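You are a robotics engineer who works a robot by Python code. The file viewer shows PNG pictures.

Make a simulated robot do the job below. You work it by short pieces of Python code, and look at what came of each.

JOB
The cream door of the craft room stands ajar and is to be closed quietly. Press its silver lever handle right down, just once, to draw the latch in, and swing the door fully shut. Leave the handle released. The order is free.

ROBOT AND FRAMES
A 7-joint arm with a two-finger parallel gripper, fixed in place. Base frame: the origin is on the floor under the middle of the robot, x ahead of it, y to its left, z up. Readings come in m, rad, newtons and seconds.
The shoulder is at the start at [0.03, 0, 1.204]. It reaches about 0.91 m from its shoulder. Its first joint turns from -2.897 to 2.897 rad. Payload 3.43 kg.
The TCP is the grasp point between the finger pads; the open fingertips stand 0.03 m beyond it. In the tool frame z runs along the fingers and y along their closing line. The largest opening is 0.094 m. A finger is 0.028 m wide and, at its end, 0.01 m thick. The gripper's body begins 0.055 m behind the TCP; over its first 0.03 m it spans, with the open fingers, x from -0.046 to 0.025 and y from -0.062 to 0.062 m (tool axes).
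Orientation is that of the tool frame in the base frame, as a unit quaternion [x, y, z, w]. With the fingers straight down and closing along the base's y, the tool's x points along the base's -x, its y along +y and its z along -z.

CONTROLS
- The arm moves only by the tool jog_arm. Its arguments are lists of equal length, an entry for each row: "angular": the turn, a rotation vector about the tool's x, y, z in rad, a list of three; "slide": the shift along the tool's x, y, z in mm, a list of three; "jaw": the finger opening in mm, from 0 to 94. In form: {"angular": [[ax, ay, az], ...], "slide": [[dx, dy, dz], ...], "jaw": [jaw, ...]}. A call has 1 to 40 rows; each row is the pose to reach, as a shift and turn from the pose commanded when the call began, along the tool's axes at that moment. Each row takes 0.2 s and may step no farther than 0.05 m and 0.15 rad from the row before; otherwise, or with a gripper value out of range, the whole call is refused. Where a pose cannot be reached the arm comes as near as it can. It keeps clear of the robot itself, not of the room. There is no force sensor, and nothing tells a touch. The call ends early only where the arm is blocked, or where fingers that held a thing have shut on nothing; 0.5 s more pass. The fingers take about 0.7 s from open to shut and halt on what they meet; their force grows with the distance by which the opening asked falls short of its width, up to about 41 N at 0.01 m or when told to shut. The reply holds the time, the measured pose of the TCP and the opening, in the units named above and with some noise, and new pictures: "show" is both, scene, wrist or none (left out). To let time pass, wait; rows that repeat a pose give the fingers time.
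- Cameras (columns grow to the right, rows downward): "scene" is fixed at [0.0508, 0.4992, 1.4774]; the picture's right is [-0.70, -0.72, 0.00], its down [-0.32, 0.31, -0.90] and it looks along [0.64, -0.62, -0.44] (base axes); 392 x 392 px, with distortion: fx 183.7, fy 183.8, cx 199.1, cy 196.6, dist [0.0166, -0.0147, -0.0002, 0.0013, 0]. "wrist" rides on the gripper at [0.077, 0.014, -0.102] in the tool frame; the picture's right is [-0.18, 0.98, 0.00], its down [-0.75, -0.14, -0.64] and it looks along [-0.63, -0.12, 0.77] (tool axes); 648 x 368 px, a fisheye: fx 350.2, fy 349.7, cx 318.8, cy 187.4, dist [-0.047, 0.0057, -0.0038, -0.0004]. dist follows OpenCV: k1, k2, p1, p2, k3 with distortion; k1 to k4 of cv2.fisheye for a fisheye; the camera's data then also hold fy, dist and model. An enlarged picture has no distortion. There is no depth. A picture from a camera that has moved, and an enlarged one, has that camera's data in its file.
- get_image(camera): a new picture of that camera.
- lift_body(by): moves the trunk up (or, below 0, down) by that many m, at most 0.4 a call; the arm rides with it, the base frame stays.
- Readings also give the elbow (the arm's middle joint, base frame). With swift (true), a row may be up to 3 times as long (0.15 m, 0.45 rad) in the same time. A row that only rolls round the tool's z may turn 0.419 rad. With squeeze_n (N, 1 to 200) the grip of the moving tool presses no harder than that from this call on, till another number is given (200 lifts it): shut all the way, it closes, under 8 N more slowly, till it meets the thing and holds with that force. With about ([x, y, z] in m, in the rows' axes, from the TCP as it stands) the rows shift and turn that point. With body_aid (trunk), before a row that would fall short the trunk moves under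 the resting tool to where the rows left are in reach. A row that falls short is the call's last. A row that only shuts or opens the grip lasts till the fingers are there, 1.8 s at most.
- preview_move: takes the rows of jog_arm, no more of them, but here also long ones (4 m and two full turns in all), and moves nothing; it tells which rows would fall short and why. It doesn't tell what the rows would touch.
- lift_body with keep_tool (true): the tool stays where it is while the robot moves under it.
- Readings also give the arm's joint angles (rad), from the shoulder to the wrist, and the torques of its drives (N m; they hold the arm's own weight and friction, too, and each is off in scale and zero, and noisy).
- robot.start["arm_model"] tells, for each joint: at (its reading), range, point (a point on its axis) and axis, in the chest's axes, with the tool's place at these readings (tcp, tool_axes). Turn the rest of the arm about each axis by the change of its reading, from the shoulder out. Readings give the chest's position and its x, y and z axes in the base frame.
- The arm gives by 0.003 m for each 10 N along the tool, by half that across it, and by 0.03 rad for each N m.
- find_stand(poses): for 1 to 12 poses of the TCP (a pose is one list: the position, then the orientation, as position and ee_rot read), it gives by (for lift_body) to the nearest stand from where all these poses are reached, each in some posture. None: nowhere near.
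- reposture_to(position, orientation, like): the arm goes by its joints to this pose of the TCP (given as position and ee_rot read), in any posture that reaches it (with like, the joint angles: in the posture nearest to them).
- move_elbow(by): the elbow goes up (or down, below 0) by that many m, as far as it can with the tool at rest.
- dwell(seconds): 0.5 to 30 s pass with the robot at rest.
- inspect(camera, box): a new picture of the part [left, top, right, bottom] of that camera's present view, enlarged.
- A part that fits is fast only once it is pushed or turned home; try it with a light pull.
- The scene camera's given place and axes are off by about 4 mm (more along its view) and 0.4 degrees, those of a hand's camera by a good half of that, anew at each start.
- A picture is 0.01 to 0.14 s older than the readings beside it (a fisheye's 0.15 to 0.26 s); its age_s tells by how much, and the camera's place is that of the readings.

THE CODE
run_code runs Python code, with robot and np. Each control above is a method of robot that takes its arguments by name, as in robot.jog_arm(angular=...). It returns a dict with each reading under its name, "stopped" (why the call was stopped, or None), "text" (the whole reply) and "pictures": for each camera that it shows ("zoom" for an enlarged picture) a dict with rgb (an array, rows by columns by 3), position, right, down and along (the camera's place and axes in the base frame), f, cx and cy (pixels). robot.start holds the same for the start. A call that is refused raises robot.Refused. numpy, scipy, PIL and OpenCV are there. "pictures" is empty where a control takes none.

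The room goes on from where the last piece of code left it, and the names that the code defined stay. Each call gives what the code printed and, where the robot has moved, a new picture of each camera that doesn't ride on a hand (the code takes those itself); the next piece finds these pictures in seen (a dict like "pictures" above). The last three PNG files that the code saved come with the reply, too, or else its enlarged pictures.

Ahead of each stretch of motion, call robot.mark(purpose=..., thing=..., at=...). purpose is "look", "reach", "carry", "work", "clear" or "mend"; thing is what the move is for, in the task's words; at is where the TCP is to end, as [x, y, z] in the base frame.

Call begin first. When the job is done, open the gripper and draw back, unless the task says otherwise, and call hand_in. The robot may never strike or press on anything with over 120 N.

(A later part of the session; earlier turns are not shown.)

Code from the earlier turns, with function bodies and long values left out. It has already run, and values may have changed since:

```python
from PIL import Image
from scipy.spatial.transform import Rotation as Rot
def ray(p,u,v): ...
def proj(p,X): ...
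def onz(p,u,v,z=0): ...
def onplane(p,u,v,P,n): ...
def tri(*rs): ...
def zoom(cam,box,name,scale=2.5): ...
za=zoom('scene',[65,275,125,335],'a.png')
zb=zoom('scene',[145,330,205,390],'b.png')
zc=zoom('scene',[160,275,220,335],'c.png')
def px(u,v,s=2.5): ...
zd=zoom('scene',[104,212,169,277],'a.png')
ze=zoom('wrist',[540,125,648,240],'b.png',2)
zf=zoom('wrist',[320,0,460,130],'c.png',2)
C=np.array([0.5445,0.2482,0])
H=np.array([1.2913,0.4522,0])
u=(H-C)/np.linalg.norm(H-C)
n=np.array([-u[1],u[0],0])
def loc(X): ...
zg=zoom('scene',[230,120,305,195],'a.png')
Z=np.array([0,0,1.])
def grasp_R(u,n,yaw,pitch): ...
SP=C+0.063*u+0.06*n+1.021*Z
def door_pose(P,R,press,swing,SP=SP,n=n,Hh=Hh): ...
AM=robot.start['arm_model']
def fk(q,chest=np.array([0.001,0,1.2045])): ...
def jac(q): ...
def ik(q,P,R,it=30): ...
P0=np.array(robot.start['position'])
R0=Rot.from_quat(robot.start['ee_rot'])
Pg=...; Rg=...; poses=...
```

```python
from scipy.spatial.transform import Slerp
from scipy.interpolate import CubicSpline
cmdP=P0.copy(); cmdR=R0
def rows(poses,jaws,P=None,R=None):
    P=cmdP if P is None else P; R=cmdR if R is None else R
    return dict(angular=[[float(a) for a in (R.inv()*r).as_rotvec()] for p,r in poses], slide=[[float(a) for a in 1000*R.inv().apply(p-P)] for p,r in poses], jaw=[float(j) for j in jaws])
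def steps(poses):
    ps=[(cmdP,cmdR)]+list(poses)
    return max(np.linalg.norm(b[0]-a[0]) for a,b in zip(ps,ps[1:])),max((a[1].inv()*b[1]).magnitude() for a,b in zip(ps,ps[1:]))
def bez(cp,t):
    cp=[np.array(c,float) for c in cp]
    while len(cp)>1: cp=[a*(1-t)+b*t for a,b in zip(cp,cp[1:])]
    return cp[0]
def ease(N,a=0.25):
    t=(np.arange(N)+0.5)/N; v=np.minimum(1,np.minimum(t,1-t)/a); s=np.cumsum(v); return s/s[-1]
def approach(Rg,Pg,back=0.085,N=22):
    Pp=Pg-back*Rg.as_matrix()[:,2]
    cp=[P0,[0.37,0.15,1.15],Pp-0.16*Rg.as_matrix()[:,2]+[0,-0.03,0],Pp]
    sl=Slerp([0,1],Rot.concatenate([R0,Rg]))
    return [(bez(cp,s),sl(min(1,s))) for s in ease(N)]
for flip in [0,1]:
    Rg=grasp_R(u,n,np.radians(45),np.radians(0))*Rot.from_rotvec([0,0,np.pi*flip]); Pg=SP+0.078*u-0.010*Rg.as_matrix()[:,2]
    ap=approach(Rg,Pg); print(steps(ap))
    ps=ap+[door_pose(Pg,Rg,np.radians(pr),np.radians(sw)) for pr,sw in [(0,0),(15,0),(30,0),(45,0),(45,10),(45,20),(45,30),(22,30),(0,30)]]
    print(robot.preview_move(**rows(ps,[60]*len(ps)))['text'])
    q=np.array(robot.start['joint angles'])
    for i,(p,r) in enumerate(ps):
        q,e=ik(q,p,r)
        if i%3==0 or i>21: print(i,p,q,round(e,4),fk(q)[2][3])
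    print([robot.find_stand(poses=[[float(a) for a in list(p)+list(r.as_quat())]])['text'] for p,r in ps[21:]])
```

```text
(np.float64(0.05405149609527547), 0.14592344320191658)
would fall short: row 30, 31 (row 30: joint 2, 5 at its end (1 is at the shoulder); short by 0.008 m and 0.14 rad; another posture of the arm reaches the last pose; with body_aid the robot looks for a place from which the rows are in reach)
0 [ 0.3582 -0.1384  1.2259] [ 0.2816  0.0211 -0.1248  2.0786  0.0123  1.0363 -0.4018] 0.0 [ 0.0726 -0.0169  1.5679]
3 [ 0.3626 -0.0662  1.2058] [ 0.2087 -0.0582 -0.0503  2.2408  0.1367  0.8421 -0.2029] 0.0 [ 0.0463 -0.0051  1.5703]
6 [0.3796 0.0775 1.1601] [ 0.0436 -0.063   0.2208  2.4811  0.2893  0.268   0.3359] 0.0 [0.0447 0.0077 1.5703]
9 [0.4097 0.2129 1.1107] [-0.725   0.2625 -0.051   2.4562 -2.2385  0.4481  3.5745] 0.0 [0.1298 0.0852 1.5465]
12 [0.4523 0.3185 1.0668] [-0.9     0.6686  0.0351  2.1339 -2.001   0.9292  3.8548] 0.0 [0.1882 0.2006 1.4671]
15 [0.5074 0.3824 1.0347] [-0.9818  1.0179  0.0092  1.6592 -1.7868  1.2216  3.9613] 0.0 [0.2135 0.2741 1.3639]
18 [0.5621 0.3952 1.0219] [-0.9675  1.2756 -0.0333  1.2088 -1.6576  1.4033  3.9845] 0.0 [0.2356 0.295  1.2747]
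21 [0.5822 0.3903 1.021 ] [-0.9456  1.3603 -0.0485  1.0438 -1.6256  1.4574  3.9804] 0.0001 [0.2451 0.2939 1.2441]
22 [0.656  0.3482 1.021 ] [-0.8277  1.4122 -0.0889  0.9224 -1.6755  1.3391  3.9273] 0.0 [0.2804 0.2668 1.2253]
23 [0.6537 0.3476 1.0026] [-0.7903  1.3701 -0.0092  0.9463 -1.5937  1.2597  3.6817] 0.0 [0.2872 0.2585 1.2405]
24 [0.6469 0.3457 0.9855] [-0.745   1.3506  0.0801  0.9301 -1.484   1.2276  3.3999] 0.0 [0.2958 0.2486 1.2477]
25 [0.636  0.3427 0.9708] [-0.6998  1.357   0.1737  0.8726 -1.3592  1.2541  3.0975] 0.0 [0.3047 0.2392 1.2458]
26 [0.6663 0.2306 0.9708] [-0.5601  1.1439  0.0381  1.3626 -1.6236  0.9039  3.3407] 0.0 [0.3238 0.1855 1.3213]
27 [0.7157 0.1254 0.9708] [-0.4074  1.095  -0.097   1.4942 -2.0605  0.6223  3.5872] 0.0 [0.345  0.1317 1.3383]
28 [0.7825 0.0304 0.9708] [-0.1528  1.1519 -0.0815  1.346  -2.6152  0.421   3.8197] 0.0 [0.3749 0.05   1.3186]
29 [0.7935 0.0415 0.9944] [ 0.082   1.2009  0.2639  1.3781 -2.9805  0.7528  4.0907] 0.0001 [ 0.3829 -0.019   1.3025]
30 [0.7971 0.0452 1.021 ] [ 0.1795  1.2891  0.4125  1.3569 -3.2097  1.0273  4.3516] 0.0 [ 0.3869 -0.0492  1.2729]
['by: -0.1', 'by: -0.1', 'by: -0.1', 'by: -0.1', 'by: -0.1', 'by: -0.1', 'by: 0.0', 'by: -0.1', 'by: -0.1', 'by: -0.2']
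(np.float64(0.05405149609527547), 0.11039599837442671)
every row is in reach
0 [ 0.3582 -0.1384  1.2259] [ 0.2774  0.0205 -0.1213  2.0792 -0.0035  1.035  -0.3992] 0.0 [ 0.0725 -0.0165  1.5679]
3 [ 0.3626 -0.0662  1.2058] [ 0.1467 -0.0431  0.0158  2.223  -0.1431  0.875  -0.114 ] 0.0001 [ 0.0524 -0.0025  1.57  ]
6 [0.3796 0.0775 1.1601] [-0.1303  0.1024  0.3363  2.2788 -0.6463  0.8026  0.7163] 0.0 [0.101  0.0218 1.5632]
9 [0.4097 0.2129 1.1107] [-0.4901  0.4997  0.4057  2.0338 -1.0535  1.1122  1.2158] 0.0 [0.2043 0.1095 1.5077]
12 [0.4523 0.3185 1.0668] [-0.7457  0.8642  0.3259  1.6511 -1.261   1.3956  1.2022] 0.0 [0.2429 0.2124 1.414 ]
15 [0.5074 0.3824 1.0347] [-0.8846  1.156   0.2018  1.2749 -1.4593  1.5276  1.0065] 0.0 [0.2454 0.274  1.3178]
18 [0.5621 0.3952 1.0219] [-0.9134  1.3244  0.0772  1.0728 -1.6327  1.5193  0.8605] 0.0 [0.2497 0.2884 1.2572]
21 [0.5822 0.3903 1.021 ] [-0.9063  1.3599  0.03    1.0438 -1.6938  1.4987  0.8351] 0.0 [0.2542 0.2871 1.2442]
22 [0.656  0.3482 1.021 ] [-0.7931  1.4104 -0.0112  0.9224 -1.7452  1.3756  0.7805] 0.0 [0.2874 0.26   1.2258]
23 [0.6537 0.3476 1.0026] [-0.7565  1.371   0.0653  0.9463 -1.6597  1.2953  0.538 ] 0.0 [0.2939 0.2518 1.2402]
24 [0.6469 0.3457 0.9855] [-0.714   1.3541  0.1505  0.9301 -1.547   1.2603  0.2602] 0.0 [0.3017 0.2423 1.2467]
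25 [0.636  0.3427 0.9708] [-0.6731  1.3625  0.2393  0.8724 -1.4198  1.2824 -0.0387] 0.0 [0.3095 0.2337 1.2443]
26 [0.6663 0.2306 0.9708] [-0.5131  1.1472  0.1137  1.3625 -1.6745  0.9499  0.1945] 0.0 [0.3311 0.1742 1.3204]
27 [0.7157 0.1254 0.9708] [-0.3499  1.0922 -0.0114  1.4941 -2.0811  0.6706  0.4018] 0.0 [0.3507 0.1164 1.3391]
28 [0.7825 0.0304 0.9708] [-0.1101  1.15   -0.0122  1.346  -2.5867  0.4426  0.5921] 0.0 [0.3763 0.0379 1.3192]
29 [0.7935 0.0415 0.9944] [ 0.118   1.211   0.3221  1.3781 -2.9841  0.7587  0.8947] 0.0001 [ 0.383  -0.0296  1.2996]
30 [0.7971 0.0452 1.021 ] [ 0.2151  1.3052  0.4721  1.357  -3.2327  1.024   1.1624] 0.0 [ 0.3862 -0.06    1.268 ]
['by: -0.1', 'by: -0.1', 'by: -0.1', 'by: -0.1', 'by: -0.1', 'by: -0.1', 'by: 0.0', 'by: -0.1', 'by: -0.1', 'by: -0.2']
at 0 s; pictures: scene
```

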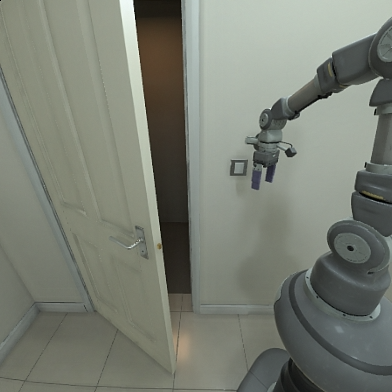

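```python
Rg=grasp_R(u,n,np.radians(45),0.); Pg=SP+0.078*u-0.010*Rg.as_matrix()[:,2]
Pp=Pg-0.085*Rg.as_matrix()[:,2]
q0=np.array(robot.start['joint angles'])
q1,e=ik([-0.92,1.36,0,1.04,1.5,-1.46,0.84],Pp,Rg); print(q1,e)
qa=q0+(q1-q0)*np.array([0.45,0.05,0.33,-0.3,0.1,0.45,0.33]); qb=q0+(q1-q0)*np.array([1.05,0.6,0.66,0.1,0.9,0.85,0.8])
def jpath(N):
    out=[];qs=[]
    d0=P0-fk(q0)[0]
    for s in ease(N):
        q=bez([q0,qa,qb,q1],s); P,R,_,_=fk(q); out.append((P+d0*(1-s),Rot.from_matrix(R)));qs.append(q)
    return out,qs
ap,qs=jpath(26); print(steps(ap))
for (p,r),q in zip(ap,qs): print(p,loc(p+0.03*r.as_matrix()[:,2]),r.as_matrix()[:,2],q[4:])
ps=ap+[door_pose(Pg,Rg,np.radians(pr),np.radians(sw)) for pr,sw in [(0,0),(15,0),(30,0),(45,0),(45,10),(45,20),(45,30),(22,30),(0,30)]]
r=robot.preview_move(**rows(ps,[60]*len(ps))); print({k:v for k,v in r.items() if k!='pictures'})
q=q0
for i,(p,r) in enumerate(ps):
    q,e=ik(q,p,r)
    if i%3==0 or i>24: print(i,q,round(e,4),fk(q)[2][3])
```

```text
[-0.9292  1.3598 -0.0149  1.0437  1.4871 -1.4755  0.8374] 7.193004322167284e-08
(np.float64(0.05088443133889563), 0.14130994931512794)
[ 0.3605 -0.1413  1.2258] [-0.2798 -0.3274  1.1958] [ 0.0104 -0.0038 -0.9999] [ 0.0048  1.0356 -0.4101]
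[ 0.3682 -0.1352  1.2218] [-0.2701 -0.3239  1.1918] [ 0.0372 -0.0094 -0.9993] [ 0.0108  0.9954 -0.3953]
[ 0.381  -0.1243  1.2154] [-0.2536 -0.3174  1.1855] [ 0.0826 -0.0155 -0.9965] [ 0.0226  0.9287 -0.3704]
[ 0.3992 -0.1076  1.2073] [-0.2299 -0.3066  1.1776] [ 0.1467 -0.0177 -0.989 ] [ 0.0429  0.8359 -0.3349]
[ 0.4223 -0.084   1.1981] [-0.1989 -0.2904  1.1689] [ 0.2283 -0.0113 -0.9735] [ 0.075   0.7177 -0.2884]
[ 0.4495 -0.0523  1.1888] [-0.1614 -0.2672  1.1604] [ 0.3247  0.007  -0.9458] [ 0.1228  0.575  -0.2302]
[ 0.4796 -0.0122  1.1801] [-0.1185 -0.2364  1.1531] [ 0.4307  0.037  -0.9017] [ 0.19    0.4092 -0.1599]
[0.5068 0.0294 1.1735] [-0.0783 -0.2034  1.148 ] [ 0.5267  0.0683 -0.8473] [ 0.2672  0.247  -0.0885]
[0.5307 0.0709 1.168 ] [-0.0416 -0.1695  1.1445] [ 0.6123  0.0938 -0.7851] [ 0.3527  0.0887 -0.0162]
[0.5512 0.1113 1.1631] [-0.0089 -0.1361  1.1416] [ 0.6878  0.1088 -0.7177] [ 0.4449 -0.0653  0.0564]
[0.5681 0.15   1.1579] [ 0.0196 -0.1037  1.1385] [ 0.754   0.1101 -0.6476] [ 0.5422 -0.2146  0.1289]
[0.5814 0.1863 1.1518] [ 0.0436 -0.0731  1.1345] [ 0.8112  0.0969 -0.5767] [ 0.6428 -0.3587  0.201 ]
[0.5911 0.22   1.1445] [ 0.0629 -0.0443  1.1293] [ 0.8595  0.0697 -0.5064] [ 0.745  -0.4973  0.2723]
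[0.597  0.2509 1.1357] [ 0.0776 -0.0175  1.1226] [ 0.8986  0.0301 -0.4377] [ 0.8473 -0.6299  0.3422]
[0.5995 0.2789 1.1253] [0.0878 0.0072 1.1142] [ 0.9283 -0.0196 -0.3713] [ 0.9479 -0.7562  0.4105]
[0.5988 0.3039 1.1134] [0.0939 0.0297 1.1041] [ 0.9483 -0.0769 -0.3079] [ 1.0451 -0.8757  0.4767]
[0.5957 0.326  1.1001] [0.0965 0.05   1.0926] [ 0.9586 -0.1392 -0.2482] [ 1.1374 -0.988   0.5403]
[0.5909 0.3451 1.0857] [0.0965 0.0678 1.0799] [ 0.9598 -0.204  -0.1929] [ 1.2229 -1.0928  0.601 ]
[0.5855 0.3611 1.0706] [0.0948 0.0828 1.0663] [ 0.9525 -0.2693 -0.1426] [ 1.3001 -1.1895  0.6584]
[0.5809 0.3739 1.0556] [0.0927 0.0946 1.0526] [ 0.9377 -0.3334 -0.0977] [ 1.3673 -1.2779  0.712 ]
[0.5784 0.3821 1.0434] [0.0916 0.1018 1.0414] [ 0.9204 -0.3857 -0.064 ] [ 1.4151 -1.3459  0.7541]
[0.578  0.3868 1.0342] [0.0916 0.1054 1.033 ] [ 0.9035 -0.4269 -0.0392] [ 1.4472 -1.3966  0.7862]
[0.579  0.3892 1.0278] [0.0925 0.1066 1.0272] [ 0.8888 -0.4577 -0.0214] [ 1.4675 -1.4329  0.8095]
[0.5805 0.3901 1.0238] [0.0937 0.1066 1.0235] [ 0.8777 -0.4791 -0.0093] [ 1.4793 -1.4572  0.8253]
[0.5817 0.3903 1.0217] [0.0947 0.1062 1.0216] [ 0.8708 -0.4916 -0.0023] [ 1.4853 -1.471   0.8344]
[0.5822 0.3903 1.021 ] [0.095 0.106 1.021] [ 0.8684 -0.4958  0.    ] [ 1.4871 -1.4755  0.8374]
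{'stopped': None, 'text': 'every row is in reach', 'every row is in reach': ''}
0 [ 0.2823  0.0272 -0.1253  2.072   0.0046  1.0318 -0.4135] 0.0 [ 0.0747 -0.0175  1.5676]
3 [ 0.2273  0.0464 -0.0733  2.1177  0.0402  0.8322 -0.3353] 0.0 [ 0.0831 -0.0148  1.5666]
6 [ 0.0899  0.1326  0.0374  2.1668  0.1411  0.4028 -0.1176] 0.0001 [ 0.1159 -0.0061  1.5606]
9 [-0.3614  0.302  -0.1496  2.1367  0.1775 -0.0633  0.3319] 0.0 [0.1671 0.0456 1.5412]
12 [-0.7744  0.5429 -0.3473  2.0153  0.6157 -0.4212  0.4938] 0.0 [0.1957 0.1435 1.4982]
15 [-0.9688  0.8018 -0.3469  1.8073  1.0867 -0.7279  0.5932] 0.0 [0.2033 0.2286 1.4325]
18 [-1.0516  1.0593 -0.2882  1.5174  1.441  -1.0345  0.6946] 0.0 [0.2062 0.2856 1.3515]
21 [-1.0633  1.2746 -0.2559  1.2113  1.6336 -1.2601  0.7908] 0.0 [0.2134 0.3089 1.2762]
24 [-1.0484  1.3692 -0.2521  1.0544  1.6924 -1.345   0.8321] 0.0 [0.2204 0.3107 1.242 ]
25 [-1.0469  1.3753 -0.2521  1.0436  1.6957 -1.3502  0.8347] 0.0 [0.221  0.3106 1.2397]
26 [-0.9163  1.429  -0.29    0.9222  1.6505 -1.2437  0.7867] 0.0 [0.2617 0.2834 1.2206]
27 [-0.877   1.3791 -0.2009  0.9461  1.7219 -1.1685  0.5336] 0.0 [0.2695 0.2753 1.2379]
28 [-0.8245  1.3514 -0.0991  0.9298  1.8226 -1.1459  0.2428] 0.0 [0.2802 0.2643 1.2475]
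29 [-0.7686  1.3509  0.0079  0.8721  1.939  -1.1853 -0.0665] 0.0 [0.2918 0.2529 1.2475]
30 [-0.6805  1.1504 -0.1553  1.3624  1.6575 -0.7865  0.1961] 0.0 [0.3044 0.2141 1.3194]
31 [-0.5594  1.1241 -0.3252  1.4943  1.1239 -0.4894  0.5731] 0.0001 [0.3284 0.1722 1.3299]
32 [-0.2619  1.1691 -0.2601  1.3466  0.4231 -0.3715  0.9298] 0.0 [0.3706 0.0812 1.3137]
33 [-0.0376  1.1819  0.074   1.3788  0.1696 -0.7336  1.1257] 0.0 [0.3814 0.0161 1.3081]
34 [ 0.0585  1.2514  0.2162  1.3577  0.0064 -1.0321  1.3623] 0.0 [ 0.3878 -0.0127  1.2842]
at 0 s; pictures: scene
```

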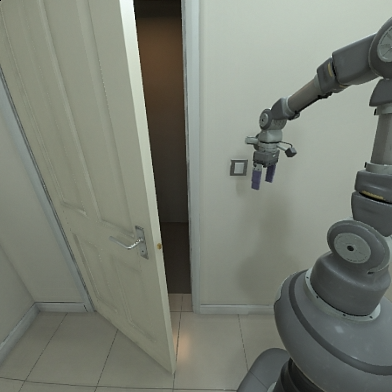

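```python
from scipy.optimize import minimize
GP=np.array([[sx*0.014,sy*0.045,0.03] for sx in(-1,1) for sy in(-1,1)]+[[x,sy*0.062,z] for x in(-0.046,0.025) for sy in(-1,0,1) for z in(-0.055,-0.1)]+[[-0.1,0,-0.12],[-0.1,0,-0.145],[0.11,0.02,-0.11],[0.09,0.02,-0.09]])
def boxd(L,lo,hi):
    d=np.maximum(np.array(lo)-L,L-np.array(hi)); return np.linalg.norm(np.maximum(d,0),axis=1)+np.minimum(d.max(1),0)
def clear(P,R):
    X=P+GP@R.T; L=np.stack([(X-C)@u,(X-C)@n,X[:,2]],1)
    return boxd(L,[0,-0.04,0],[0.78,0,2]).min(), boxd(L,[0.053,-0.11,1.01],[0.18,0.07,1.032]).min()
Pp=Pg-0.10*Rg.as_matrix()[:,2]
q1,e=ik([-0.92,1.36,0,1.04,1.5,-1.46,0.84],Pp,Rg)
lim=np.array(AM['range']); ts=np.linspace(0,1,25)
def cost(x):
    cp=[q0,x[:7],x[7:14],x[14:],q1]; qs=np.array([bez(cp,t) for t in ts]); F=[fk(q) for q in qs]
    Ps=np.array([f[0] for f in F]); c=24*(np.sum(np.diff(qs,axis=0)**2)*0.05+np.sum(np.diff(Ps,axis=0)**2)*2)
    c+=24*0.1*sum(np.sum((a[1]-b[1])**2)/2 for a,b in zip(F,F[1:]))
    for t,f in zip(ts,F):
        a,b=clear(f[0],f[1]); c+=300*max(0,0.10-a)**2+300*max(0,0.035+0.06*min(1,(1-t)*5)-b)**2
    c+=20*np.sum(np.maximum(0,qs[:,3]-2.38)**2)+0.3*np.sum(qs[:,2]**2)
    return c
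import time;t0=time.time()
x0=np.concatenate([q0+(q1-q0)*s for s in(.25,.5,.75)])
res=minimize(cost,x0,method='L-BFGS-B',options=dict(maxiter=35)); print(res.fun,time.time()-t0)
x=res.x; cp=[q0,x[:7],x[7:14],x[14:],q1]
tt=np.linspace(0,1,201); F=[fk(bez(cp,t)) for t in tt]
ds=[max(np.linalg.norm(b[0]-a[0])/0.05,Rot.from_matrix(a[1].T@b[1]).magnitude()/0.15) for a,b in zip(F,F[1:])]; S=np.r_[0,np.cumsum(ds)]; print(S[-1])
d0=P0-fk(q0)[0]; ap=[]
for s in ease(26,0.2):
    t=np.interp(s*S[-1],S,tt); q=bez(cp,t); P,R,_,_=fk(q); ap.append((P+d0*(1-t),Rot.from_matrix(R))); print(P,np.array(clear(P,R)),R[:,2],q)
print(steps(ap))
ps=ap+[door_pose(Pg,Rg,np.radians(pr),np.radians(sw)) for pr,sw in [(0,0),(15,0),(30,0),(45,0),(45,10),(45,20),(45,30),(22,30),(0,30)]]
print(robot.preview_move(**rows(ps,[60]*len(ps)))['text'])
```

```text
18.030719833573805 9.331117153167725
26.12455313046647
[ 0.3642 -0.1393  1.226 ] [0.3218 0.3876] [ 0.0108  0.0029 -0.9999] [ 0.2829  0.035  -0.1198  2.0623  0.0128  1.036  -0.4098]
[ 0.3784 -0.1306  1.219 ] [0.3094 0.3694] [ 0.0405  0.0171 -0.999 ] [ 0.2805  0.0573 -0.0998  2.0595  0.0436  0.9945 -0.3929]
[ 0.4033 -0.1188  1.2066] [0.2921 0.34  ] [ 0.097   0.0415 -0.9944] [ 0.2783  0.0992 -0.0728  2.0524  0.1002  0.9157 -0.3606]
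[ 0.4375 -0.1109  1.1902] [0.2795 0.3068] [ 0.1837  0.0652 -0.9808] [ 0.2771  0.1611 -0.0527  2.0372  0.1817  0.7972 -0.3111]
[ 0.4751 -0.1128  1.1744] [0.2798 0.2841] [ 0.2854  0.0667 -0.9561] [ 0.2726  0.2313 -0.0505  2.0131  0.2716  0.6597 -0.2525]
[ 0.515  -0.123   1.1608] [0.2745 0.2706] [ 0.3935  0.0351 -0.9186] [ 0.2577  0.3062 -0.0642  1.9786  0.3658  0.5089 -0.1869]
[ 0.5542 -0.1355  1.1514] [0.2785 0.2693] [ 0.4932 -0.0243 -0.8696] [ 0.2283  0.3791 -0.0868  1.9359  0.4563  0.3579 -0.1199]
[ 0.5952 -0.144   1.1462] [0.269  0.2772] [ 0.5854 -0.1023 -0.8043] [ 0.1794  0.4526 -0.1136  1.8833  0.5472  0.2011 -0.0489]
[ 0.6392 -0.1404  1.1464] [0.2405 0.2493] [ 0.6719 -0.1858 -0.7169] [ 0.1054  0.5287 -0.1407  1.8188  0.6408  0.0349  0.0279]
[ 0.6857 -0.1143  1.1523] [0.2052 0.1996] [ 0.7548 -0.2563 -0.6038] [ 0.0015  0.6075 -0.1636  1.741   0.7376 -0.1414  0.1112]
[ 0.724  -0.0658  1.1616] [0.1637 0.1561] [ 0.8232 -0.2919 -0.487 ] [-0.1146  0.6778 -0.1764  1.6632  0.8236 -0.3009  0.1882]
[ 0.7479 -0.0086  1.1703] [0.1137 0.132 ] [ 0.8722 -0.2976 -0.3883] [-0.2212  0.7338 -0.1799  1.5965  0.8915 -0.4284  0.2509]
[0.7604 0.0524 1.1774] [0.0578 0.1275] [ 0.9081 -0.2873 -0.3045] [-0.3208  0.7818 -0.1775  1.5367  0.9491 -0.5371  0.3053]
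[0.7633 0.1149 1.1827] [-0.0018  0.1134] [ 0.9347 -0.2687 -0.2328] [-0.4154  0.8252 -0.1711  1.4815  1.0005 -0.6342  0.3546]
[0.7576 0.1773 1.1859] [-0.0068  0.0982] [ 0.9539 -0.2461 -0.1716] [-0.5066  0.8661 -0.1614  1.4292  1.0481 -0.7241  0.4009]
[0.7441 0.2385 1.1868] [-0.0157  0.0952] [ 0.9675 -0.2227 -0.1198] [-0.5953  0.9059 -0.1489  1.3787  1.0935 -0.8096  0.4456]
[0.7232 0.2977 1.1851] [-0.017   0.0907] [ 0.9766 -0.2007 -0.0769] [-0.6821  0.946  -0.1337  1.3292  1.1382 -0.893   0.4899]
[0.6955 0.3537 1.1801] [0.0257 0.0868] [ 0.9822 -0.1826 -0.0428] [-0.7677  0.9879 -0.1157  1.2797  1.1834 -0.9766  0.5351]
[0.6612 0.4054 1.1708] [0.0834 0.0917] [ 0.985  -0.1717 -0.0177] [-0.852   1.0338 -0.0947  1.2293  1.2311 -1.0634  0.5828]
[0.6208 0.4505 1.1546] [0.1388 0.1046] [ 0.9847 -0.1744 -0.0026] [-0.9344  1.0882 -0.0695  1.1763  1.2846 -1.1587  0.6365]
[0.5764 0.4815 1.1243] [0.1886 0.128 ] [ 0.9773 -0.2118  0.0002] [-1.0089  1.1631 -0.0384  1.1177  1.3528 -1.2755  0.7043]
[0.5536 0.4717 1.0794] [0.1846 0.1154] [ 0.9502 -0.3116 -0.0059] [-1.0279  1.2519 -0.013   1.0729  1.425  -1.3914  0.7747]
[0.5569 0.4421 1.0498] [0.1535 0.0849] [ 0.9171 -0.3986 -0.0061] [-1.001   1.3049 -0.0063  1.0594  1.4637 -1.4493  0.8114]
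[0.5632 0.418  1.0329] [0.128  0.0627] [ 0.8908 -0.4543 -0.0034] [-0.9736  1.3343 -0.0057  1.0561  1.4839 -1.4779  0.8301]
[0.5676 0.4029 1.0239] [0.1121 0.0525] [ 0.8742 -0.4856 -0.0009] [-0.9555  1.3499 -0.0064  1.0556  1.4942 -1.4921  0.8396]
[0.5692 0.3978 1.021 ] [0.1067 0.05  ] [ 0.8684 -0.4958 -0.    ] [-0.9493  1.3549 -0.0067  1.0556  1.4974 -1.4965  0.8426]
(np.float64(0.06275712085847128), 0.18829027358494682)
every row is in reach
at 0 s; pictures: scene
```

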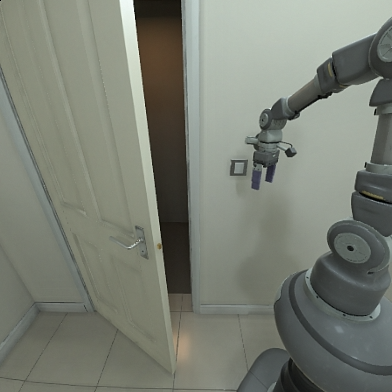

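```python
x0=np.array([[-0.2,-0.2,-0.1,2.4,0.05,0.5,-0.1],[-0.8,-0.1,0,2.6,0.4,-0.3,0.3],[-1.1,0.9,0,1.9,1.4,-1.2,0.7]]).ravel()
print(cost(x0))
bnds=[(a-0.35,a+0.35) for a in x0]
res=minimize(cost,x0,method='L-BFGS-B',bounds=bnds,options=dict(maxiter=50)); print(res.fun,res.x.reshape(3,7))
x=res.x; cp=[q0,x[:7],x[7:14],x[14:],q1]
tt=np.linspace(0,1,201); F=[fk(bez(cp,t)) for t in tt]
ds=[max(np.linalg.norm(b[0]-a[0])/0.05,Rot.from_matrix(a[1].T@b[1]).magnitude()/0.15) for a,b in zip(F,F[1:])]; S=np.r_[0,np.cumsum(ds)]; print(S[-1])
d0=P0-fk(q0)[0]; ap=[]
for s in ease(26,0.2):
    t=np.interp(s*S[-1],S,tt); q=bez(cp,t); P,R,_,_=fk(q); ap.append((P+d0*(1-t),Rot.from_matrix(R))); print(P,np.array(clear(P,R)),R[:,2],q)
print(steps(ap))
ps=ap+[door_pose(Pg,Rg,np.radians(pr),np.radians(sw)) for pr,sw in [(0,0),(15,0),(30,0),(45,0),(45,10),(45,20),(45,30),(22,30),(0,30)]]
print(robot.preview_move(**rows(ps,[60]*len(ps)))['text'])
q=q0
for i,(p,r) in enumerate(ps):
    q,e=ik(q,p,r)
    if i%2==0 or i>24: print(i,q,round(e,4),fk(q)[2][3])
```

```text
7.445757039313907
2.6588568037685056 [[ 0.1118 -0.0425  0.0344  2.3778  0.4     0.6714  0.0339]
 [-0.8808  0.0946  0.0098  2.6776  0.7261 -0.1507  0.3862]
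 [-1.1277  0.6893  0.0694  2.2334  1.4985 -1.0593  0.767 ]]
18.874251960385845
[ 0.3605 -0.1385  1.2268] [0.3228 0.3896] [ 0.0071  0.0042 -1.    ] [ 0.2802  0.0265 -0.1236  2.0696  0.0114  1.0409 -0.4055]
[ 0.3635 -0.1266  1.2222] [0.3124 0.3777] [ 0.0234  0.0208 -0.9995] [ 0.2676  0.0227 -0.114   2.0891  0.0359  1.0164 -0.3779]
[ 0.3684 -0.1067  1.2148] [0.2949 0.3582] [ 0.0492  0.0465 -0.9977] [ 0.2427  0.0178 -0.0997  2.1202  0.075   0.9744 -0.3339]
[ 0.3748 -0.0786  1.2047] [0.2706 0.3321] [ 0.0831  0.0795 -0.9934] [ 0.2012  0.0139 -0.0822  2.1611  0.1275  0.9128 -0.2757]
[ 0.3819 -0.0421  1.1921] [0.2398 0.3011] [ 0.1241  0.1182 -0.9852] [ 0.1384  0.0138 -0.0632  2.2096  0.193   0.8287 -0.2045]
[0.3882 0.0006 1.1781] [0.2058 0.2696] [ 0.1694  0.1589 -0.9727] [ 0.0547  0.0203 -0.0448  2.2603  0.2686  0.7234 -0.1252]
[0.3926 0.0436 1.1645] [0.1746 0.2444] [ 0.2147  0.1955 -0.9569] [-0.0397  0.0347 -0.0292  2.3048  0.3467  0.6079 -0.0467]
[0.3953 0.0869 1.1513] [0.1481 0.2248] [ 0.2627  0.2272 -0.9377] [-0.1444  0.0581 -0.0157  2.342   0.4298  0.4798  0.0327]
[0.3971 0.1304 1.1384] [0.1287 0.2064] [ 0.3171  0.252  -0.9143] [-0.2594  0.0929 -0.004   2.3697  0.5207  0.336   0.1149]
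[0.399  0.1739 1.1257] [0.1128 0.1879] [ 0.3823  0.2665 -0.8848] [-0.3843  0.1424  0.0063  2.3839  0.6225  0.1724  0.2017]
[0.4029 0.2171 1.1133] [0.1    0.1681] [ 0.4636  0.265  -0.8455] [-0.5171  0.2111  0.0152  2.3779  0.7377 -0.0142  0.2939]
[0.4093 0.254  1.1028] [0.0975 0.1494] [ 0.55    0.2449 -0.7984] [-0.6346  0.2903  0.0217  2.3487  0.8495 -0.1958  0.3783]
[0.4177 0.2841 1.0943] [0.1008 0.1331] [ 0.6325  0.2104 -0.7454] [-0.7298  0.3728  0.0261  2.3012  0.9503 -0.3603  0.4508]
[0.4274 0.3095 1.0871] [0.1067 0.1209] [ 0.7086  0.1647 -0.6861] [-0.8065  0.4576  0.029   2.2387  1.0418 -0.5109  0.5142]
[0.438  0.3311 1.0804] [0.111  0.1119] [ 0.7761  0.11   -0.621 ] [-0.8677  0.5444  0.0306  2.1631  1.1249 -0.6498  0.5704]
[0.4493 0.3498 1.0738] [0.1116 0.1051] [ 0.8331  0.0478 -0.5511] [-0.9154  0.6332  0.0311  2.0755  1.2004 -0.779   0.6205]
[0.4613 0.3657 1.067 ] [0.1141 0.0997] [ 0.8784 -0.0203 -0.4775] [-0.9512  0.724   0.0305  1.9761  1.2685 -0.8996  0.6654]
[0.4741 0.3791 1.0597] [0.1175 0.0946] [ 0.911  -0.0932 -0.4018] [-0.9762  0.817   0.0288  1.8652  1.3291 -1.0125  0.7056]
[0.488  0.3898 1.0519] [0.1209 0.0843] [ 0.9304 -0.1693 -0.3252] [-0.9912  0.9121  0.0258  1.7425  1.3818 -1.1182  0.7412]
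[0.5033 0.3977 1.0437] [0.1238 0.074 ] [ 0.9365 -0.2469 -0.2489] [-0.9966  1.0095  0.0214  1.6077  1.4259 -1.2169  0.7723]
[0.5204 0.4023 1.0355] [0.124 0.065] [ 0.9299 -0.3241 -0.1738] [-0.9929  1.109   0.0154  1.4605  1.4606 -1.3085  0.7989]
[0.5368 0.4034 1.0291] [0.1208 0.0587] [ 0.9146 -0.3891 -0.1101] [-0.9827  1.1966  0.0088  1.323   1.4819 -1.3816  0.818 ]
[0.5505 0.4022 1.0248] [0.116  0.0554] [ 0.8971 -0.4375 -0.0615] [-0.9704  1.2656  0.0027  1.2095  1.4925 -1.4344  0.8303]
[0.5608 0.4002 1.0224] [0.1113 0.0528] [ 0.882  -0.4705 -0.0272] [-0.9594  1.3151 -0.0023  1.1251  1.4965 -1.4697  0.8376]
[0.5671 0.3984 1.0213] [0.1079 0.0508] [ 0.8719 -0.4896 -0.0068] [-0.9519  1.3449 -0.0056  1.0731  1.4974 -1.49    0.8414]
[0.5692 0.3978 1.021 ] [0.1067 0.05  ] [ 0.8684 -0.4958 -0.    ] [-0.9493  1.3549 -0.0067  1.0556  1.4974 -1.4965  0.8426]
(np.float64(0.0453804695310753), 0.1360639626673343)
every row is in reach
0 [ 0.2822  0.0249 -0.1252  2.0751  0.0112  1.0372 -0.409 ] 0.0001 [ 0.0739 -0.0173  1.5677]
2 [ 0.2509  0.0161 -0.0947  2.1255  0.075   0.9709 -0.3374] 0.0 [ 0.0718 -0.0141  1.5681]
4 [ 0.1796  0.0122 -0.0245  2.2147  0.1932  0.8255 -0.2076] 0.0 [ 0.0719 -0.0083  1.5682]
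6 [ 0.0713  0.0334  0.0818  2.3096  0.3422  0.6038 -0.0445] 0.0 [ 0.0804 -0.0004  1.5673]
8 [-0.0641  0.0937  0.1986  2.3741  0.4706  0.3241  0.1607] 0.0001 [0.1008 0.012  1.5637]
10 [-0.5312  0.2107  0.0001  2.3814  0.4438 -0.0152  0.589 ] 0.0 [0.128  0.0572 1.5528]
12 [-1.045   0.3909 -0.3293  2.3038  0.7315 -0.2676  0.729 ] 0.0 [0.1273 0.1422 1.5277]
14 [-1.236   0.5821 -0.404   2.165   1.062  -0.4614  0.7585] 0.0001 [0.1199 0.2114 1.4898]
16 [-1.3163  0.7744 -0.4248  1.9774  1.3556 -0.6385  0.7664] 0.0 [0.116 0.266 1.441]
18 [-1.323   0.9666 -0.4228  1.7433  1.5928 -0.827   0.7715] 0.0 [0.1239 0.3054 1.3833]
20 [-1.2805  1.1638 -0.4269  1.4609  1.7688 -1.0225  0.7857] 0.0 [0.1452 0.3287 1.3174]
22 [-1.2186  1.3194 -0.4437  1.2096  1.8654 -1.1726  0.801 ] 0.0 [0.1704 0.3332 1.2624]
24 [-1.1777  1.3974 -0.4575  1.073   1.9005 -1.2469  0.8094] 0.0 [0.1856 0.3302 1.2343]
25 [-1.1721  1.4071 -0.4595  1.0554  1.9042 -1.2561  0.8105] 0.0001 [0.1877 0.3295 1.2308]
26 [-1.0048  1.4658 -0.5025  0.9221  1.8558 -1.1428  0.7666] 0.0 [0.242  0.2987 1.2101]
27 [-0.9643  1.4059 -0.4015  0.946   1.9149 -1.0744  0.5071] 0.0 [0.2507 0.2913 1.2304]
28 [-0.9053  1.3668 -0.2847  0.9297  2.0027 -1.0642  0.2102] 0.0 [0.2636 0.2796 1.2432]
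29 [-0.839   1.3563 -0.1626  0.8721  2.1062 -1.1184 -0.1021] 0.0 [0.2782 0.2664 1.246 ]
30 [-0.8014  1.1794 -0.3539  1.3623  1.825  -0.6647  0.1644] 0.0 [0.2835 0.2423 1.311 ]
31 [-0.7506  1.2157 -0.6305  1.4943  1.1144 -0.2962  0.8165] 0.0 [0.3031 0.2238 1.3029]
32 [-0.3504  1.1976 -0.4092  1.3466  0.297  -0.3384  1.1819] 0.0 [0.366  0.1067 1.3054]
33 [-0.177   1.1866 -0.1458  1.3788  0.1725 -0.7098  1.3333] 0.0 [0.3776 0.0566 1.3068]
34 [-0.0881  1.2374 -0.0152  1.3576  0.0916 -1.0247  1.5374] 0.0 [0.3857 0.0309 1.2884]
at 0 s; pictures: scene
```

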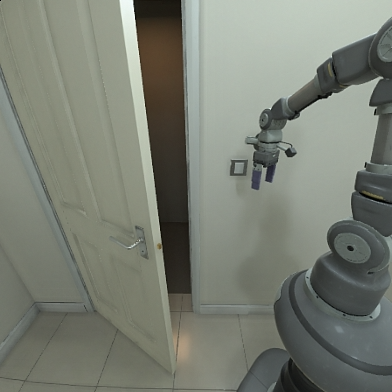

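```python
LOG=[]
def go(poses,jaws,**kw):
    global cmdP,cmdR,last
    if np.isscalar(jaws): jaws=[jaws]*len(poses)
    r=robot.jog_arm(**rows(poses,jaws),**kw); last=r
    cmdP,cmdR=poses[-1]
    P=np.array(r['position']);R=Rot.from_quat(r['ee_rot'])
    print(r['text']); print('stopped',r['stopped'],'err mm',1000*(P-cmdP),'deg',np.degrees((R*cmdR.inv()).as_rotvec()))
    LOG.append((cmdP,cmdR,r)); return r
robot.mark(purpose='reach',thing='silver lever handle',at=[float(a) for a in Pg])
r=go(ap,np.linspace(94,60,len(ap)),show='wrist')
W1=r['pictures']['wrist']; Image.fromarray(W1['rgb']).resize((1296,736),Image.LANCZOS).save('w.png')
```

```text
time_s: 5.7
position: [0.5681, 0.3988, 1.0199]
ee_rot: [0.611, 0.356, 0.355, 0.612]
width: 0.0598
joint angles: [-1.129, 1.386, -0.368, 1.058, 1.817, -1.304, 0.826]
joint torques: [-0.9, -22.31, -3.77, -6.55, -0.92, -1.01, -0.15]
elbow: [0.2005, 0.3245, 1.2327]
joints allow a turn about the tool's z of: [2.269, -3.84]
trunk travel left (down, up): [-0.214, 0.376]
chest position: [0.0009, 0.0003, 1.203]
chest axes: [[1.0, 0.0, -0.0003], [0.0, 1.0, -0.0003], [0.0003, 0.0003, 1.0]]
stopped None err mm [-1.0769  1.0293 -1.1   ] deg [-0.1107  0.0294  0.0653]
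at 6 s; pictures: scene, w.png
```

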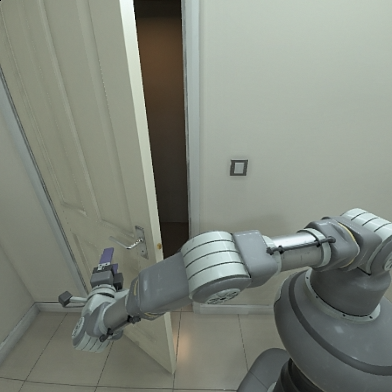

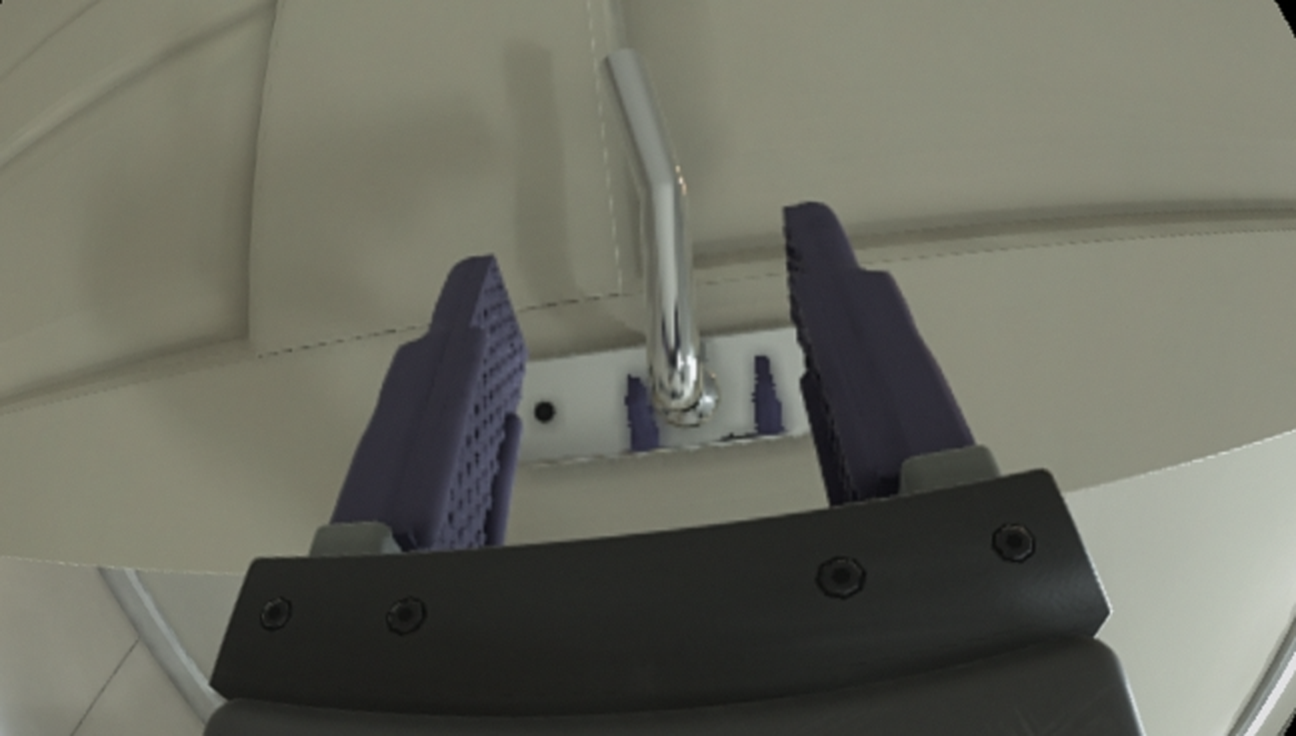

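```python
zw1=zoom('wrist',[215,10,445,240],'a.png',2)
zs1=zoom('scene',[90,215,165,290],'b.png',3)
zw2=zoom('wrist',[60,60,320,320],'c.png',2)
```

```text
a.png (648, 648, 3) 2
b.png (392, 392, 3) 3
c.png (648, 648, 3) 2
at 6 s; pictures: a.png, b.png, c.png
```

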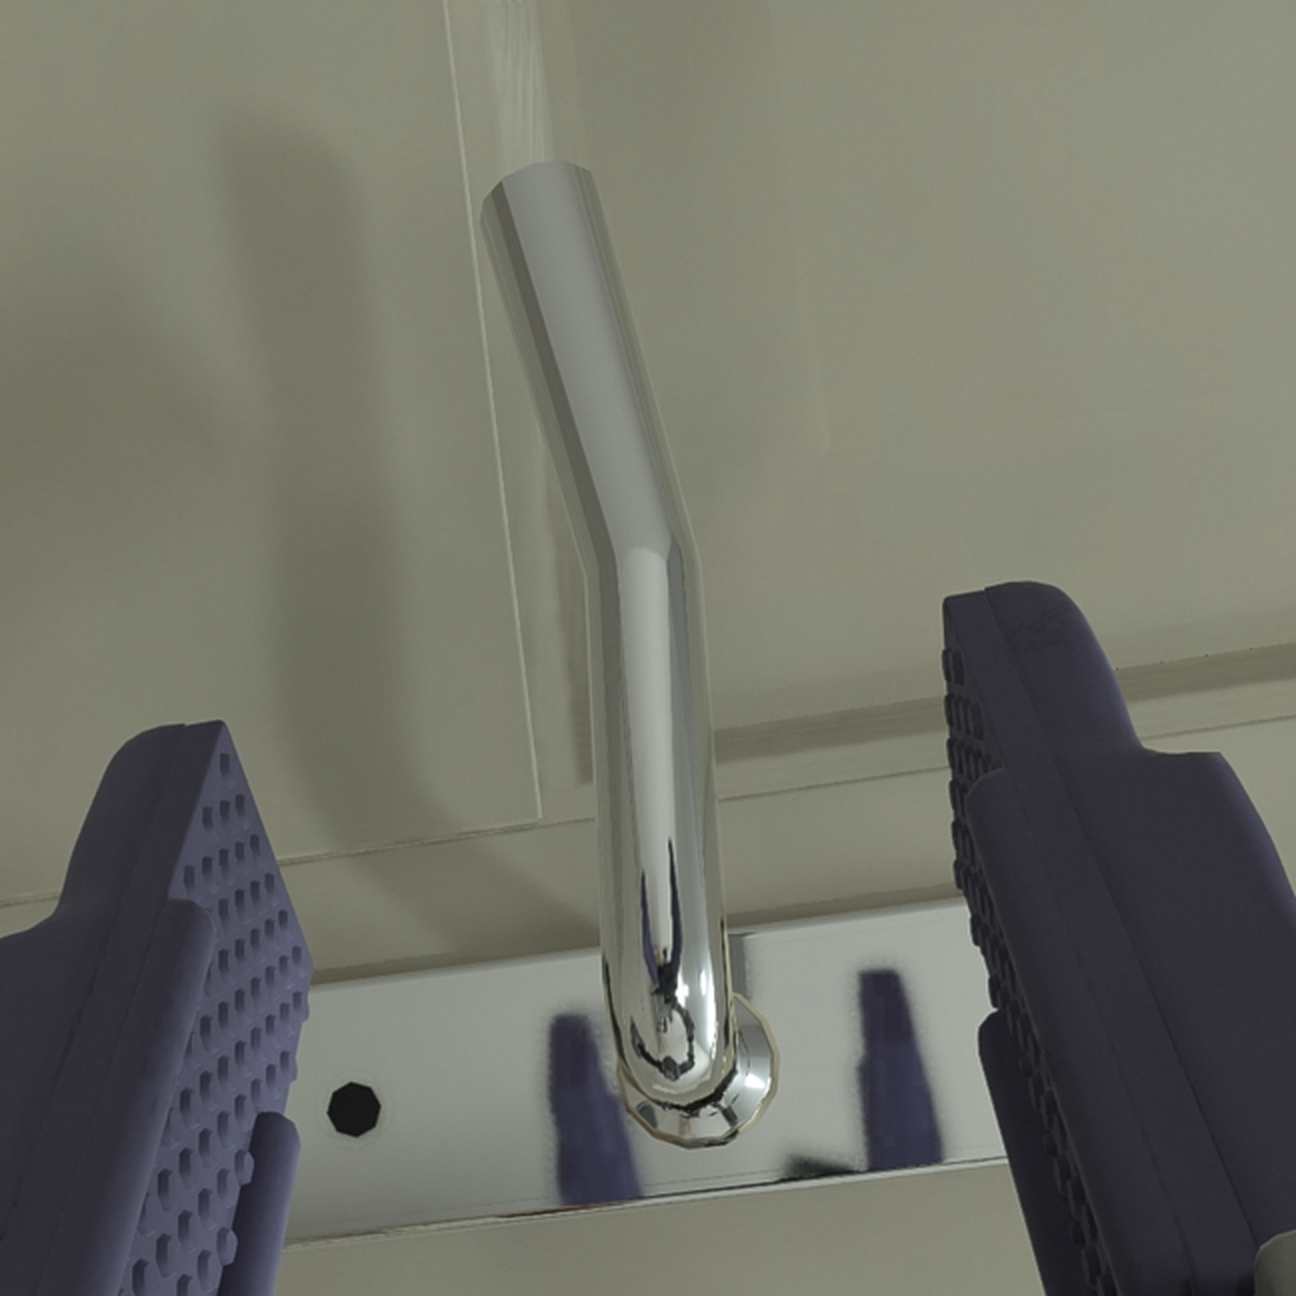

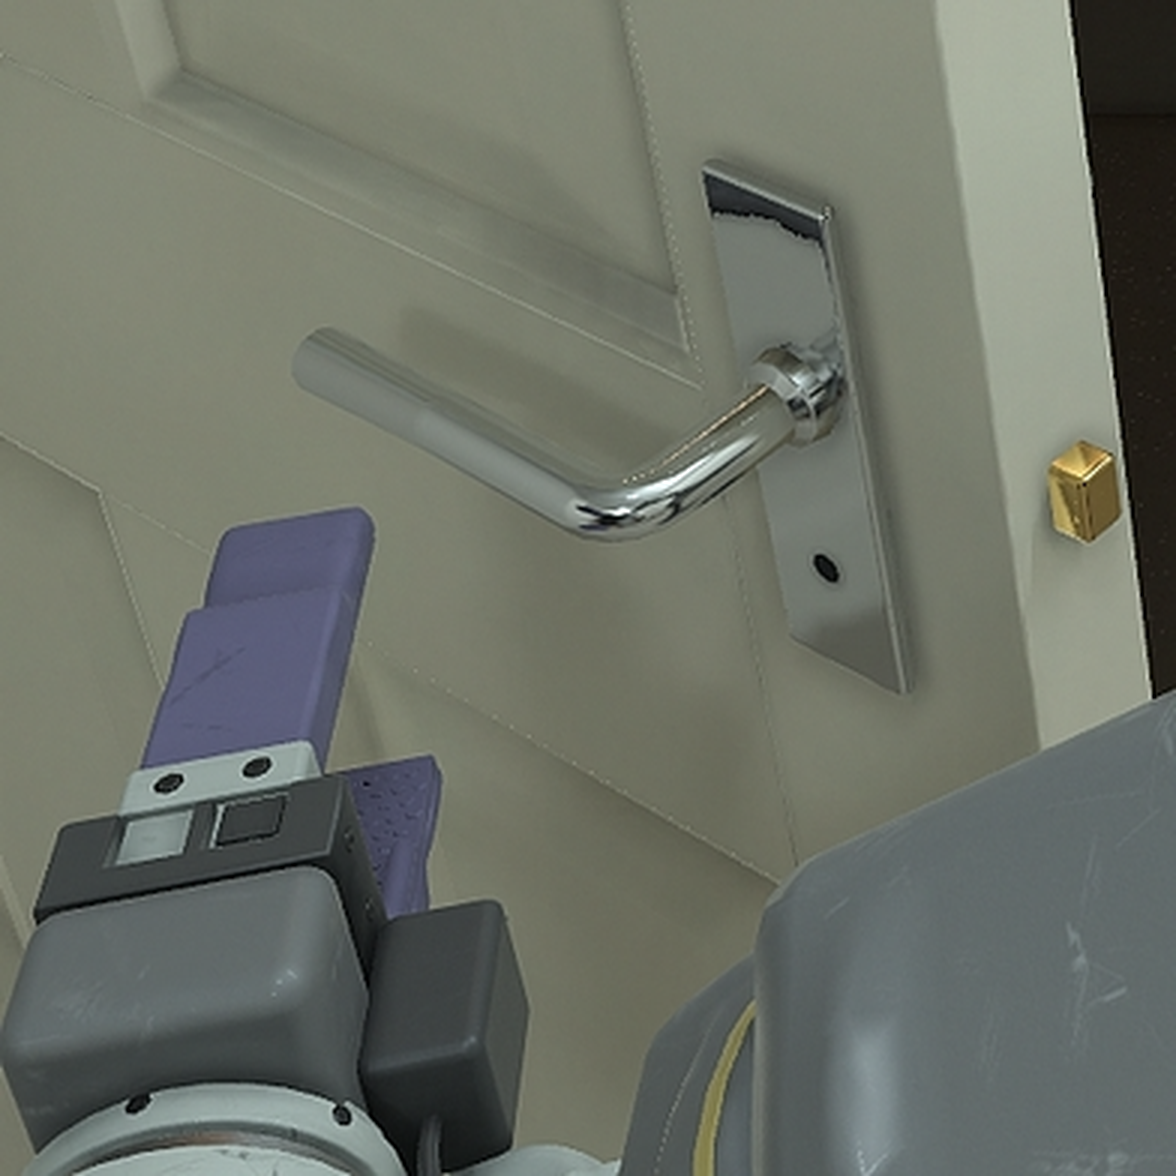

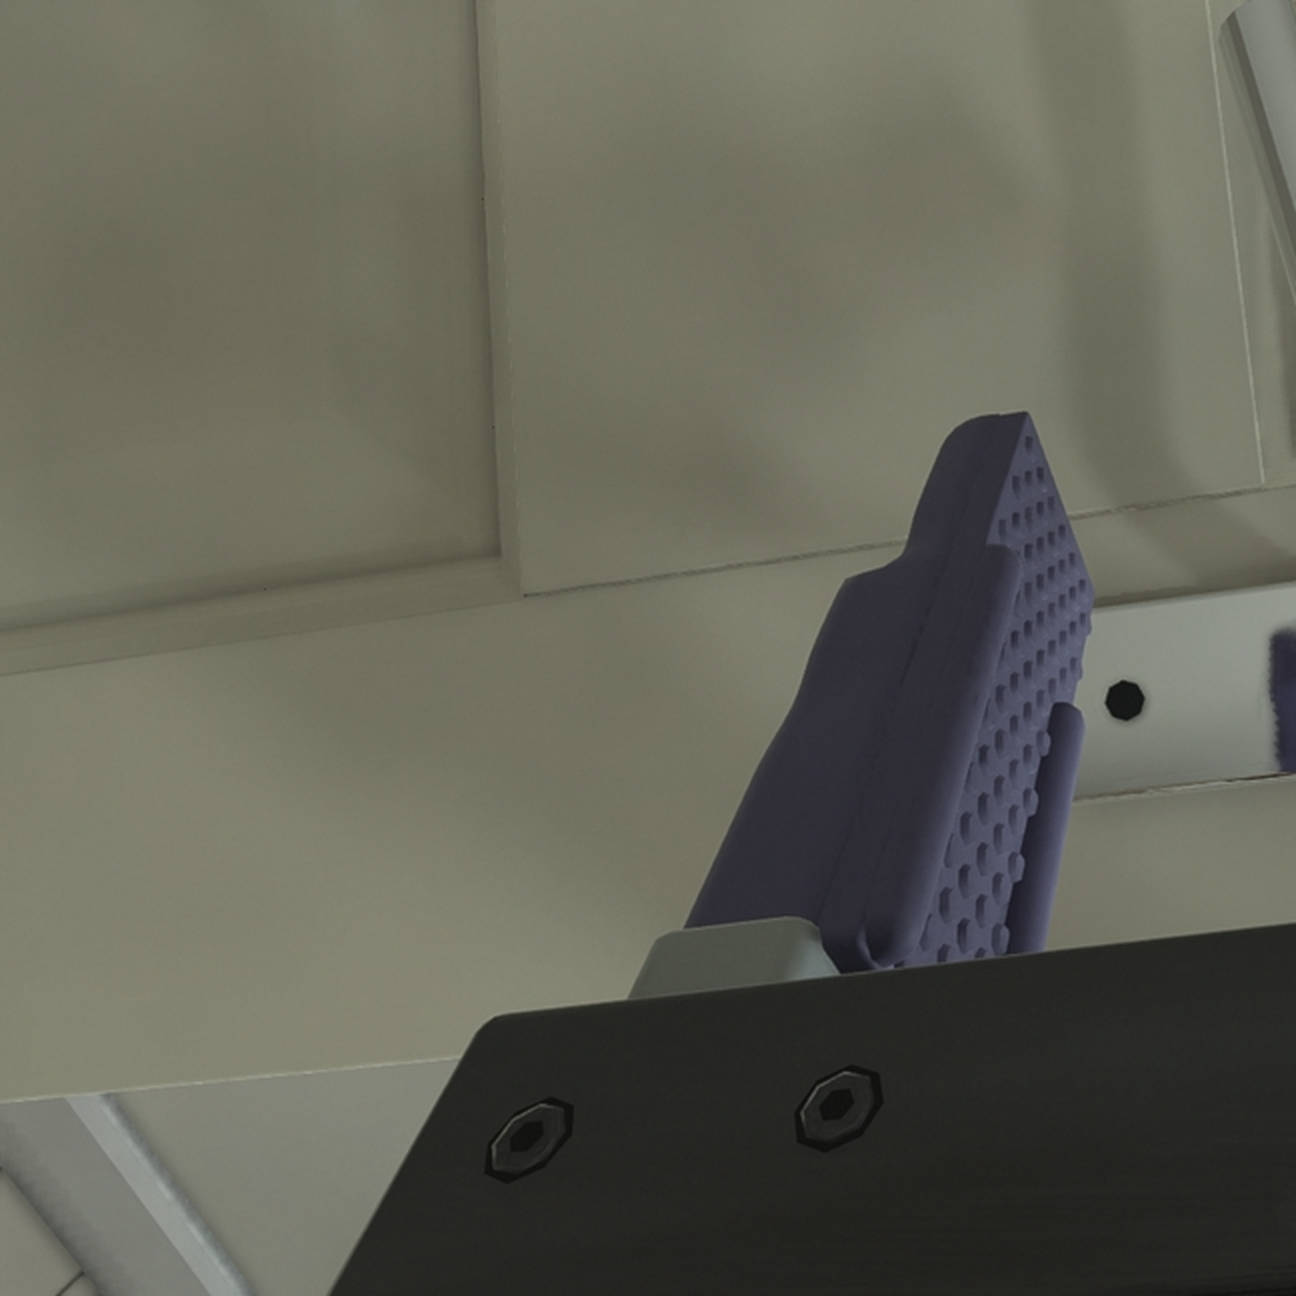

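```python
from scipy.optimize import least_squares
T0=(P0,R0); T1=(np.array(last['position']),Rot.from_quat(last['ee_rot']))
def cray(x,ob):
    p,uv,s,T=ob; o,d=ray(p,*px(*uv,s))
    if T is None: return o+x[:3],Rot.from_rotvec(x[3:6]).apply(d)
    return o+T[1].apply(x[6:9]),Rot.from_rotvec(T[1].apply(x[9:12])).apply(d)
pairs={'lft':[(zd,(832,510),2.5,None),(ze,(585,441),2,T0)],'lbt':[(zd,(860,485),2.5,None),(ze,(527,462),2,T0)],
'lfb':[(zd,(836,567),2.5,None),(ze,(521,401),2,T0)],
'cf':[(zb,(453,717),2.5,None),(zf,(980,125),2,T0)],'cb':[(zb,(517,605),2.5,None),(zf,(891,173),2,T0)],
'tile':[(zc,(341,597),2.5,None),(zf,(379,844),2,T0)],
'key':[(zs1,(826,568),3,None),(zw1,(354,1108),2,T1)],'pu':[(zs1,(701,386),3,None),(zw1,(540,818),2,T1)],
'pl':[(zd,(557,905),2.5,None),(zw2,(523,597),2,T1)],'tip':[(zs1,(313,357),3,None),(zw1,(537,197),2,T1)]}
known=[((zs1,(436,756),3,None),T1,[-1,-0.03]),((zw1,(313,968),2,T1),T1,[-1,-0.03]),((zw1,(221,720),2,T1),T1,[1,-0.03]),((zw1,(945,598),2,T1),T1,[1,0.03]),((zg,(461,796),2.5,None),T0,[-1,-0.047]),((zg,(543,820),2.5,None),T0,[1,-0.047])]
edges=[(zd,(682,0),2.5,None),(zd,(818,975),2.5,None),(zw2,(0,1103),2,T1),(zw2,(455,1058),2,T1),(ze,(0,62),2,T0),(ze,(1295,835),2,T0)]
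def resid(x,show=False):
    r=list(x[:3]/0.005)+list(x[3:6]/0.006)+list(x[6:9]/0.0025)+list(x[9:12]/0.004)+[x[12]/0.001,x[13]/0.001]
    X={}
    for k,obs in pairs.items():
        rs=[cray(x,o) for o in obs]; X[k],e=tri(*rs)
        for o,d in rs: r+=list(np.cross(X[k]-o,d)/(0.0003+0.0008*np.linalg.norm(X[k]-o)))
        if show: print(k,X[k],loc(X[k]),np.array(e))
    r.append(X['tile'][2]/0.003); r.append((X['cf'][2]-0.008)/0.004)
    for ob,T,(sx,y) in known:
        o,d=cray(x,ob); Q=T[0]+T[1].apply([sx*(0.014+x[12]),y,0.03+x[13]]); r+=list(np.cross(Q-o,d)/0.0008)
        if show: print('known',np.linalg.norm(np.cross(Q-o,d)))
    for ob in edges:
        o,d=cray(x,ob); m=np.cross(d,Z); m/=np.linalg.norm(m); r.append((X['cf']-o)@m/0.0015)
        if show: print('edge',(X['cf']-o)@m)
    return X if show else np.array(r)
sol=least_squares(resid,np.zeros(14),x_scale=0.003); xb=sol.x; print(xb,sol.cost); X=resid(xb,True)
def conz(ob,z=0):
    o,d=cray(xb,ob); return o+d*(z-o[2])/d[2]
def cpl(ob,P,n):
    o,d=cray(xb,ob); return o+d*((P-o)@n)/(d@n)
for nm,a,b in [('kink',(440,418),(642,562)),('collar',(790,396),(697,1067)),('bend',(612,510),(668,1030))]:
    Q,e=tri(cray(xb,(zs1,a,3,None)),cray(xb,(zw1,b,2,T1))); X[nm]=Q; print(nm,Q,loc(Q),e)
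for nm,z,a,b,h in [('door hinge bottom',za,508,570,0.008),('jamb h',za,495,576,0),('door bot',za,862,866,0.008),('door bot',zb,0,338,0.008),('door corner',zb,453,717,0.008),('door corner back',zb,517,605,0.008),('jamb l',zc,540,601,0),('stop',zc,520,514,0),('tile',zc,162,594,0),('tile',zc,341,597,0),('tile',zb,461,958,0)]:
    print(nm,conz((z,(a,b),2.5,None),h))
```

```text
[ 0.0025 -0.0027 -0.0023  0.0026 -0.003  -0.0027  0.003   0.0006  0.0025
  0.0011  0.005   0.0027 -0.0002 -0.0008] 11.557743544574466
lft [0.5416 0.2311 1.0085] [-0.0073 -0.0157  1.0085] [0. 0.]
lbt [0.5449 0.2209 1.0085] [-0.0068 -0.0264  1.0085] [0.0003 0.0003]
lfb [0.542  0.2318 0.9904] [-0.0067 -0.0151  0.9904] [0. 0.]
cf [0.5504 0.2479 0.0065] [ 0.0056 -0.0018  0.0065] [0.0004 0.0004]
cb [0.5604 0.2102 0.0079] [ 0.0053 -0.0408  0.0079] [0.0006 0.0006]
tile [ 0.8174 -0.0349  0.0004] [ 0.1887 -0.3451  0.0004] [0.0003 0.0003]
key [0.6075 0.2696 0.9639] [0.0664 0.004  0.9639] [0. 0.]
pu [0.6509 0.2751 0.999 ] [ 0.1097 -0.0021  0.999 ] [0.0003 0.0003]
pl [0.6515 0.2758 0.8197] [ 0.1105 -0.0015  0.8197] [0.0005 0.0005]
tip [0.7059 0.3468 1.0169] [0.1817 0.0525 1.0169] [0.0007 0.0007]
known 0.0005089128778439874
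known 0.0006979673325688248
known 0.0006954798918978492
known 0.0015194159632215634
known 0.00018041495352865214
known 0.0003561331198704767
edge -0.0008396018557996131
edge 0.0001841531701937731
edge 0.0022360082582701018
edge 0.0007229608508257427
edge 0.0015145771485051763
edge 0.0022722458925592062
kink [0.6522 0.3364 1.024 ] [0.1271 0.0567 1.024 ] [0.00022261285100318599, 0.0002226128510033067]
collar [0.6061 0.271  1.0194] [0.0655 0.0058 1.0194] [0.0005443293441834912, 0.0005443293441836128]
bend [0.5954 0.3203 1.0202] [0.0681 0.0562 1.0202] [0.0017399553761757321, 0.0017399553761757692]
door hinge bottom [1.2991 0.4499 0.008 ]
jamb h [1.3072 0.4554 0.    ]
door bot [1.0404 0.3801 0.008 ]
door bot [0.7803 0.3104 0.008 ]
door corner [0.5502 0.2483 0.008 ]
door corner back [0.5597 0.2101 0.008 ]
jamb l [ 0.7475 -0.1036  0.    ]
stop [ 0.7868 -0.126   0.    ]
tile [0.8801 0.0269 0.    ]
tile [ 0.8173 -0.0351  0.    ]
tile [0.497  0.2852 0.    ]
at 6 s; pictures: none, as the robot has not moved
```

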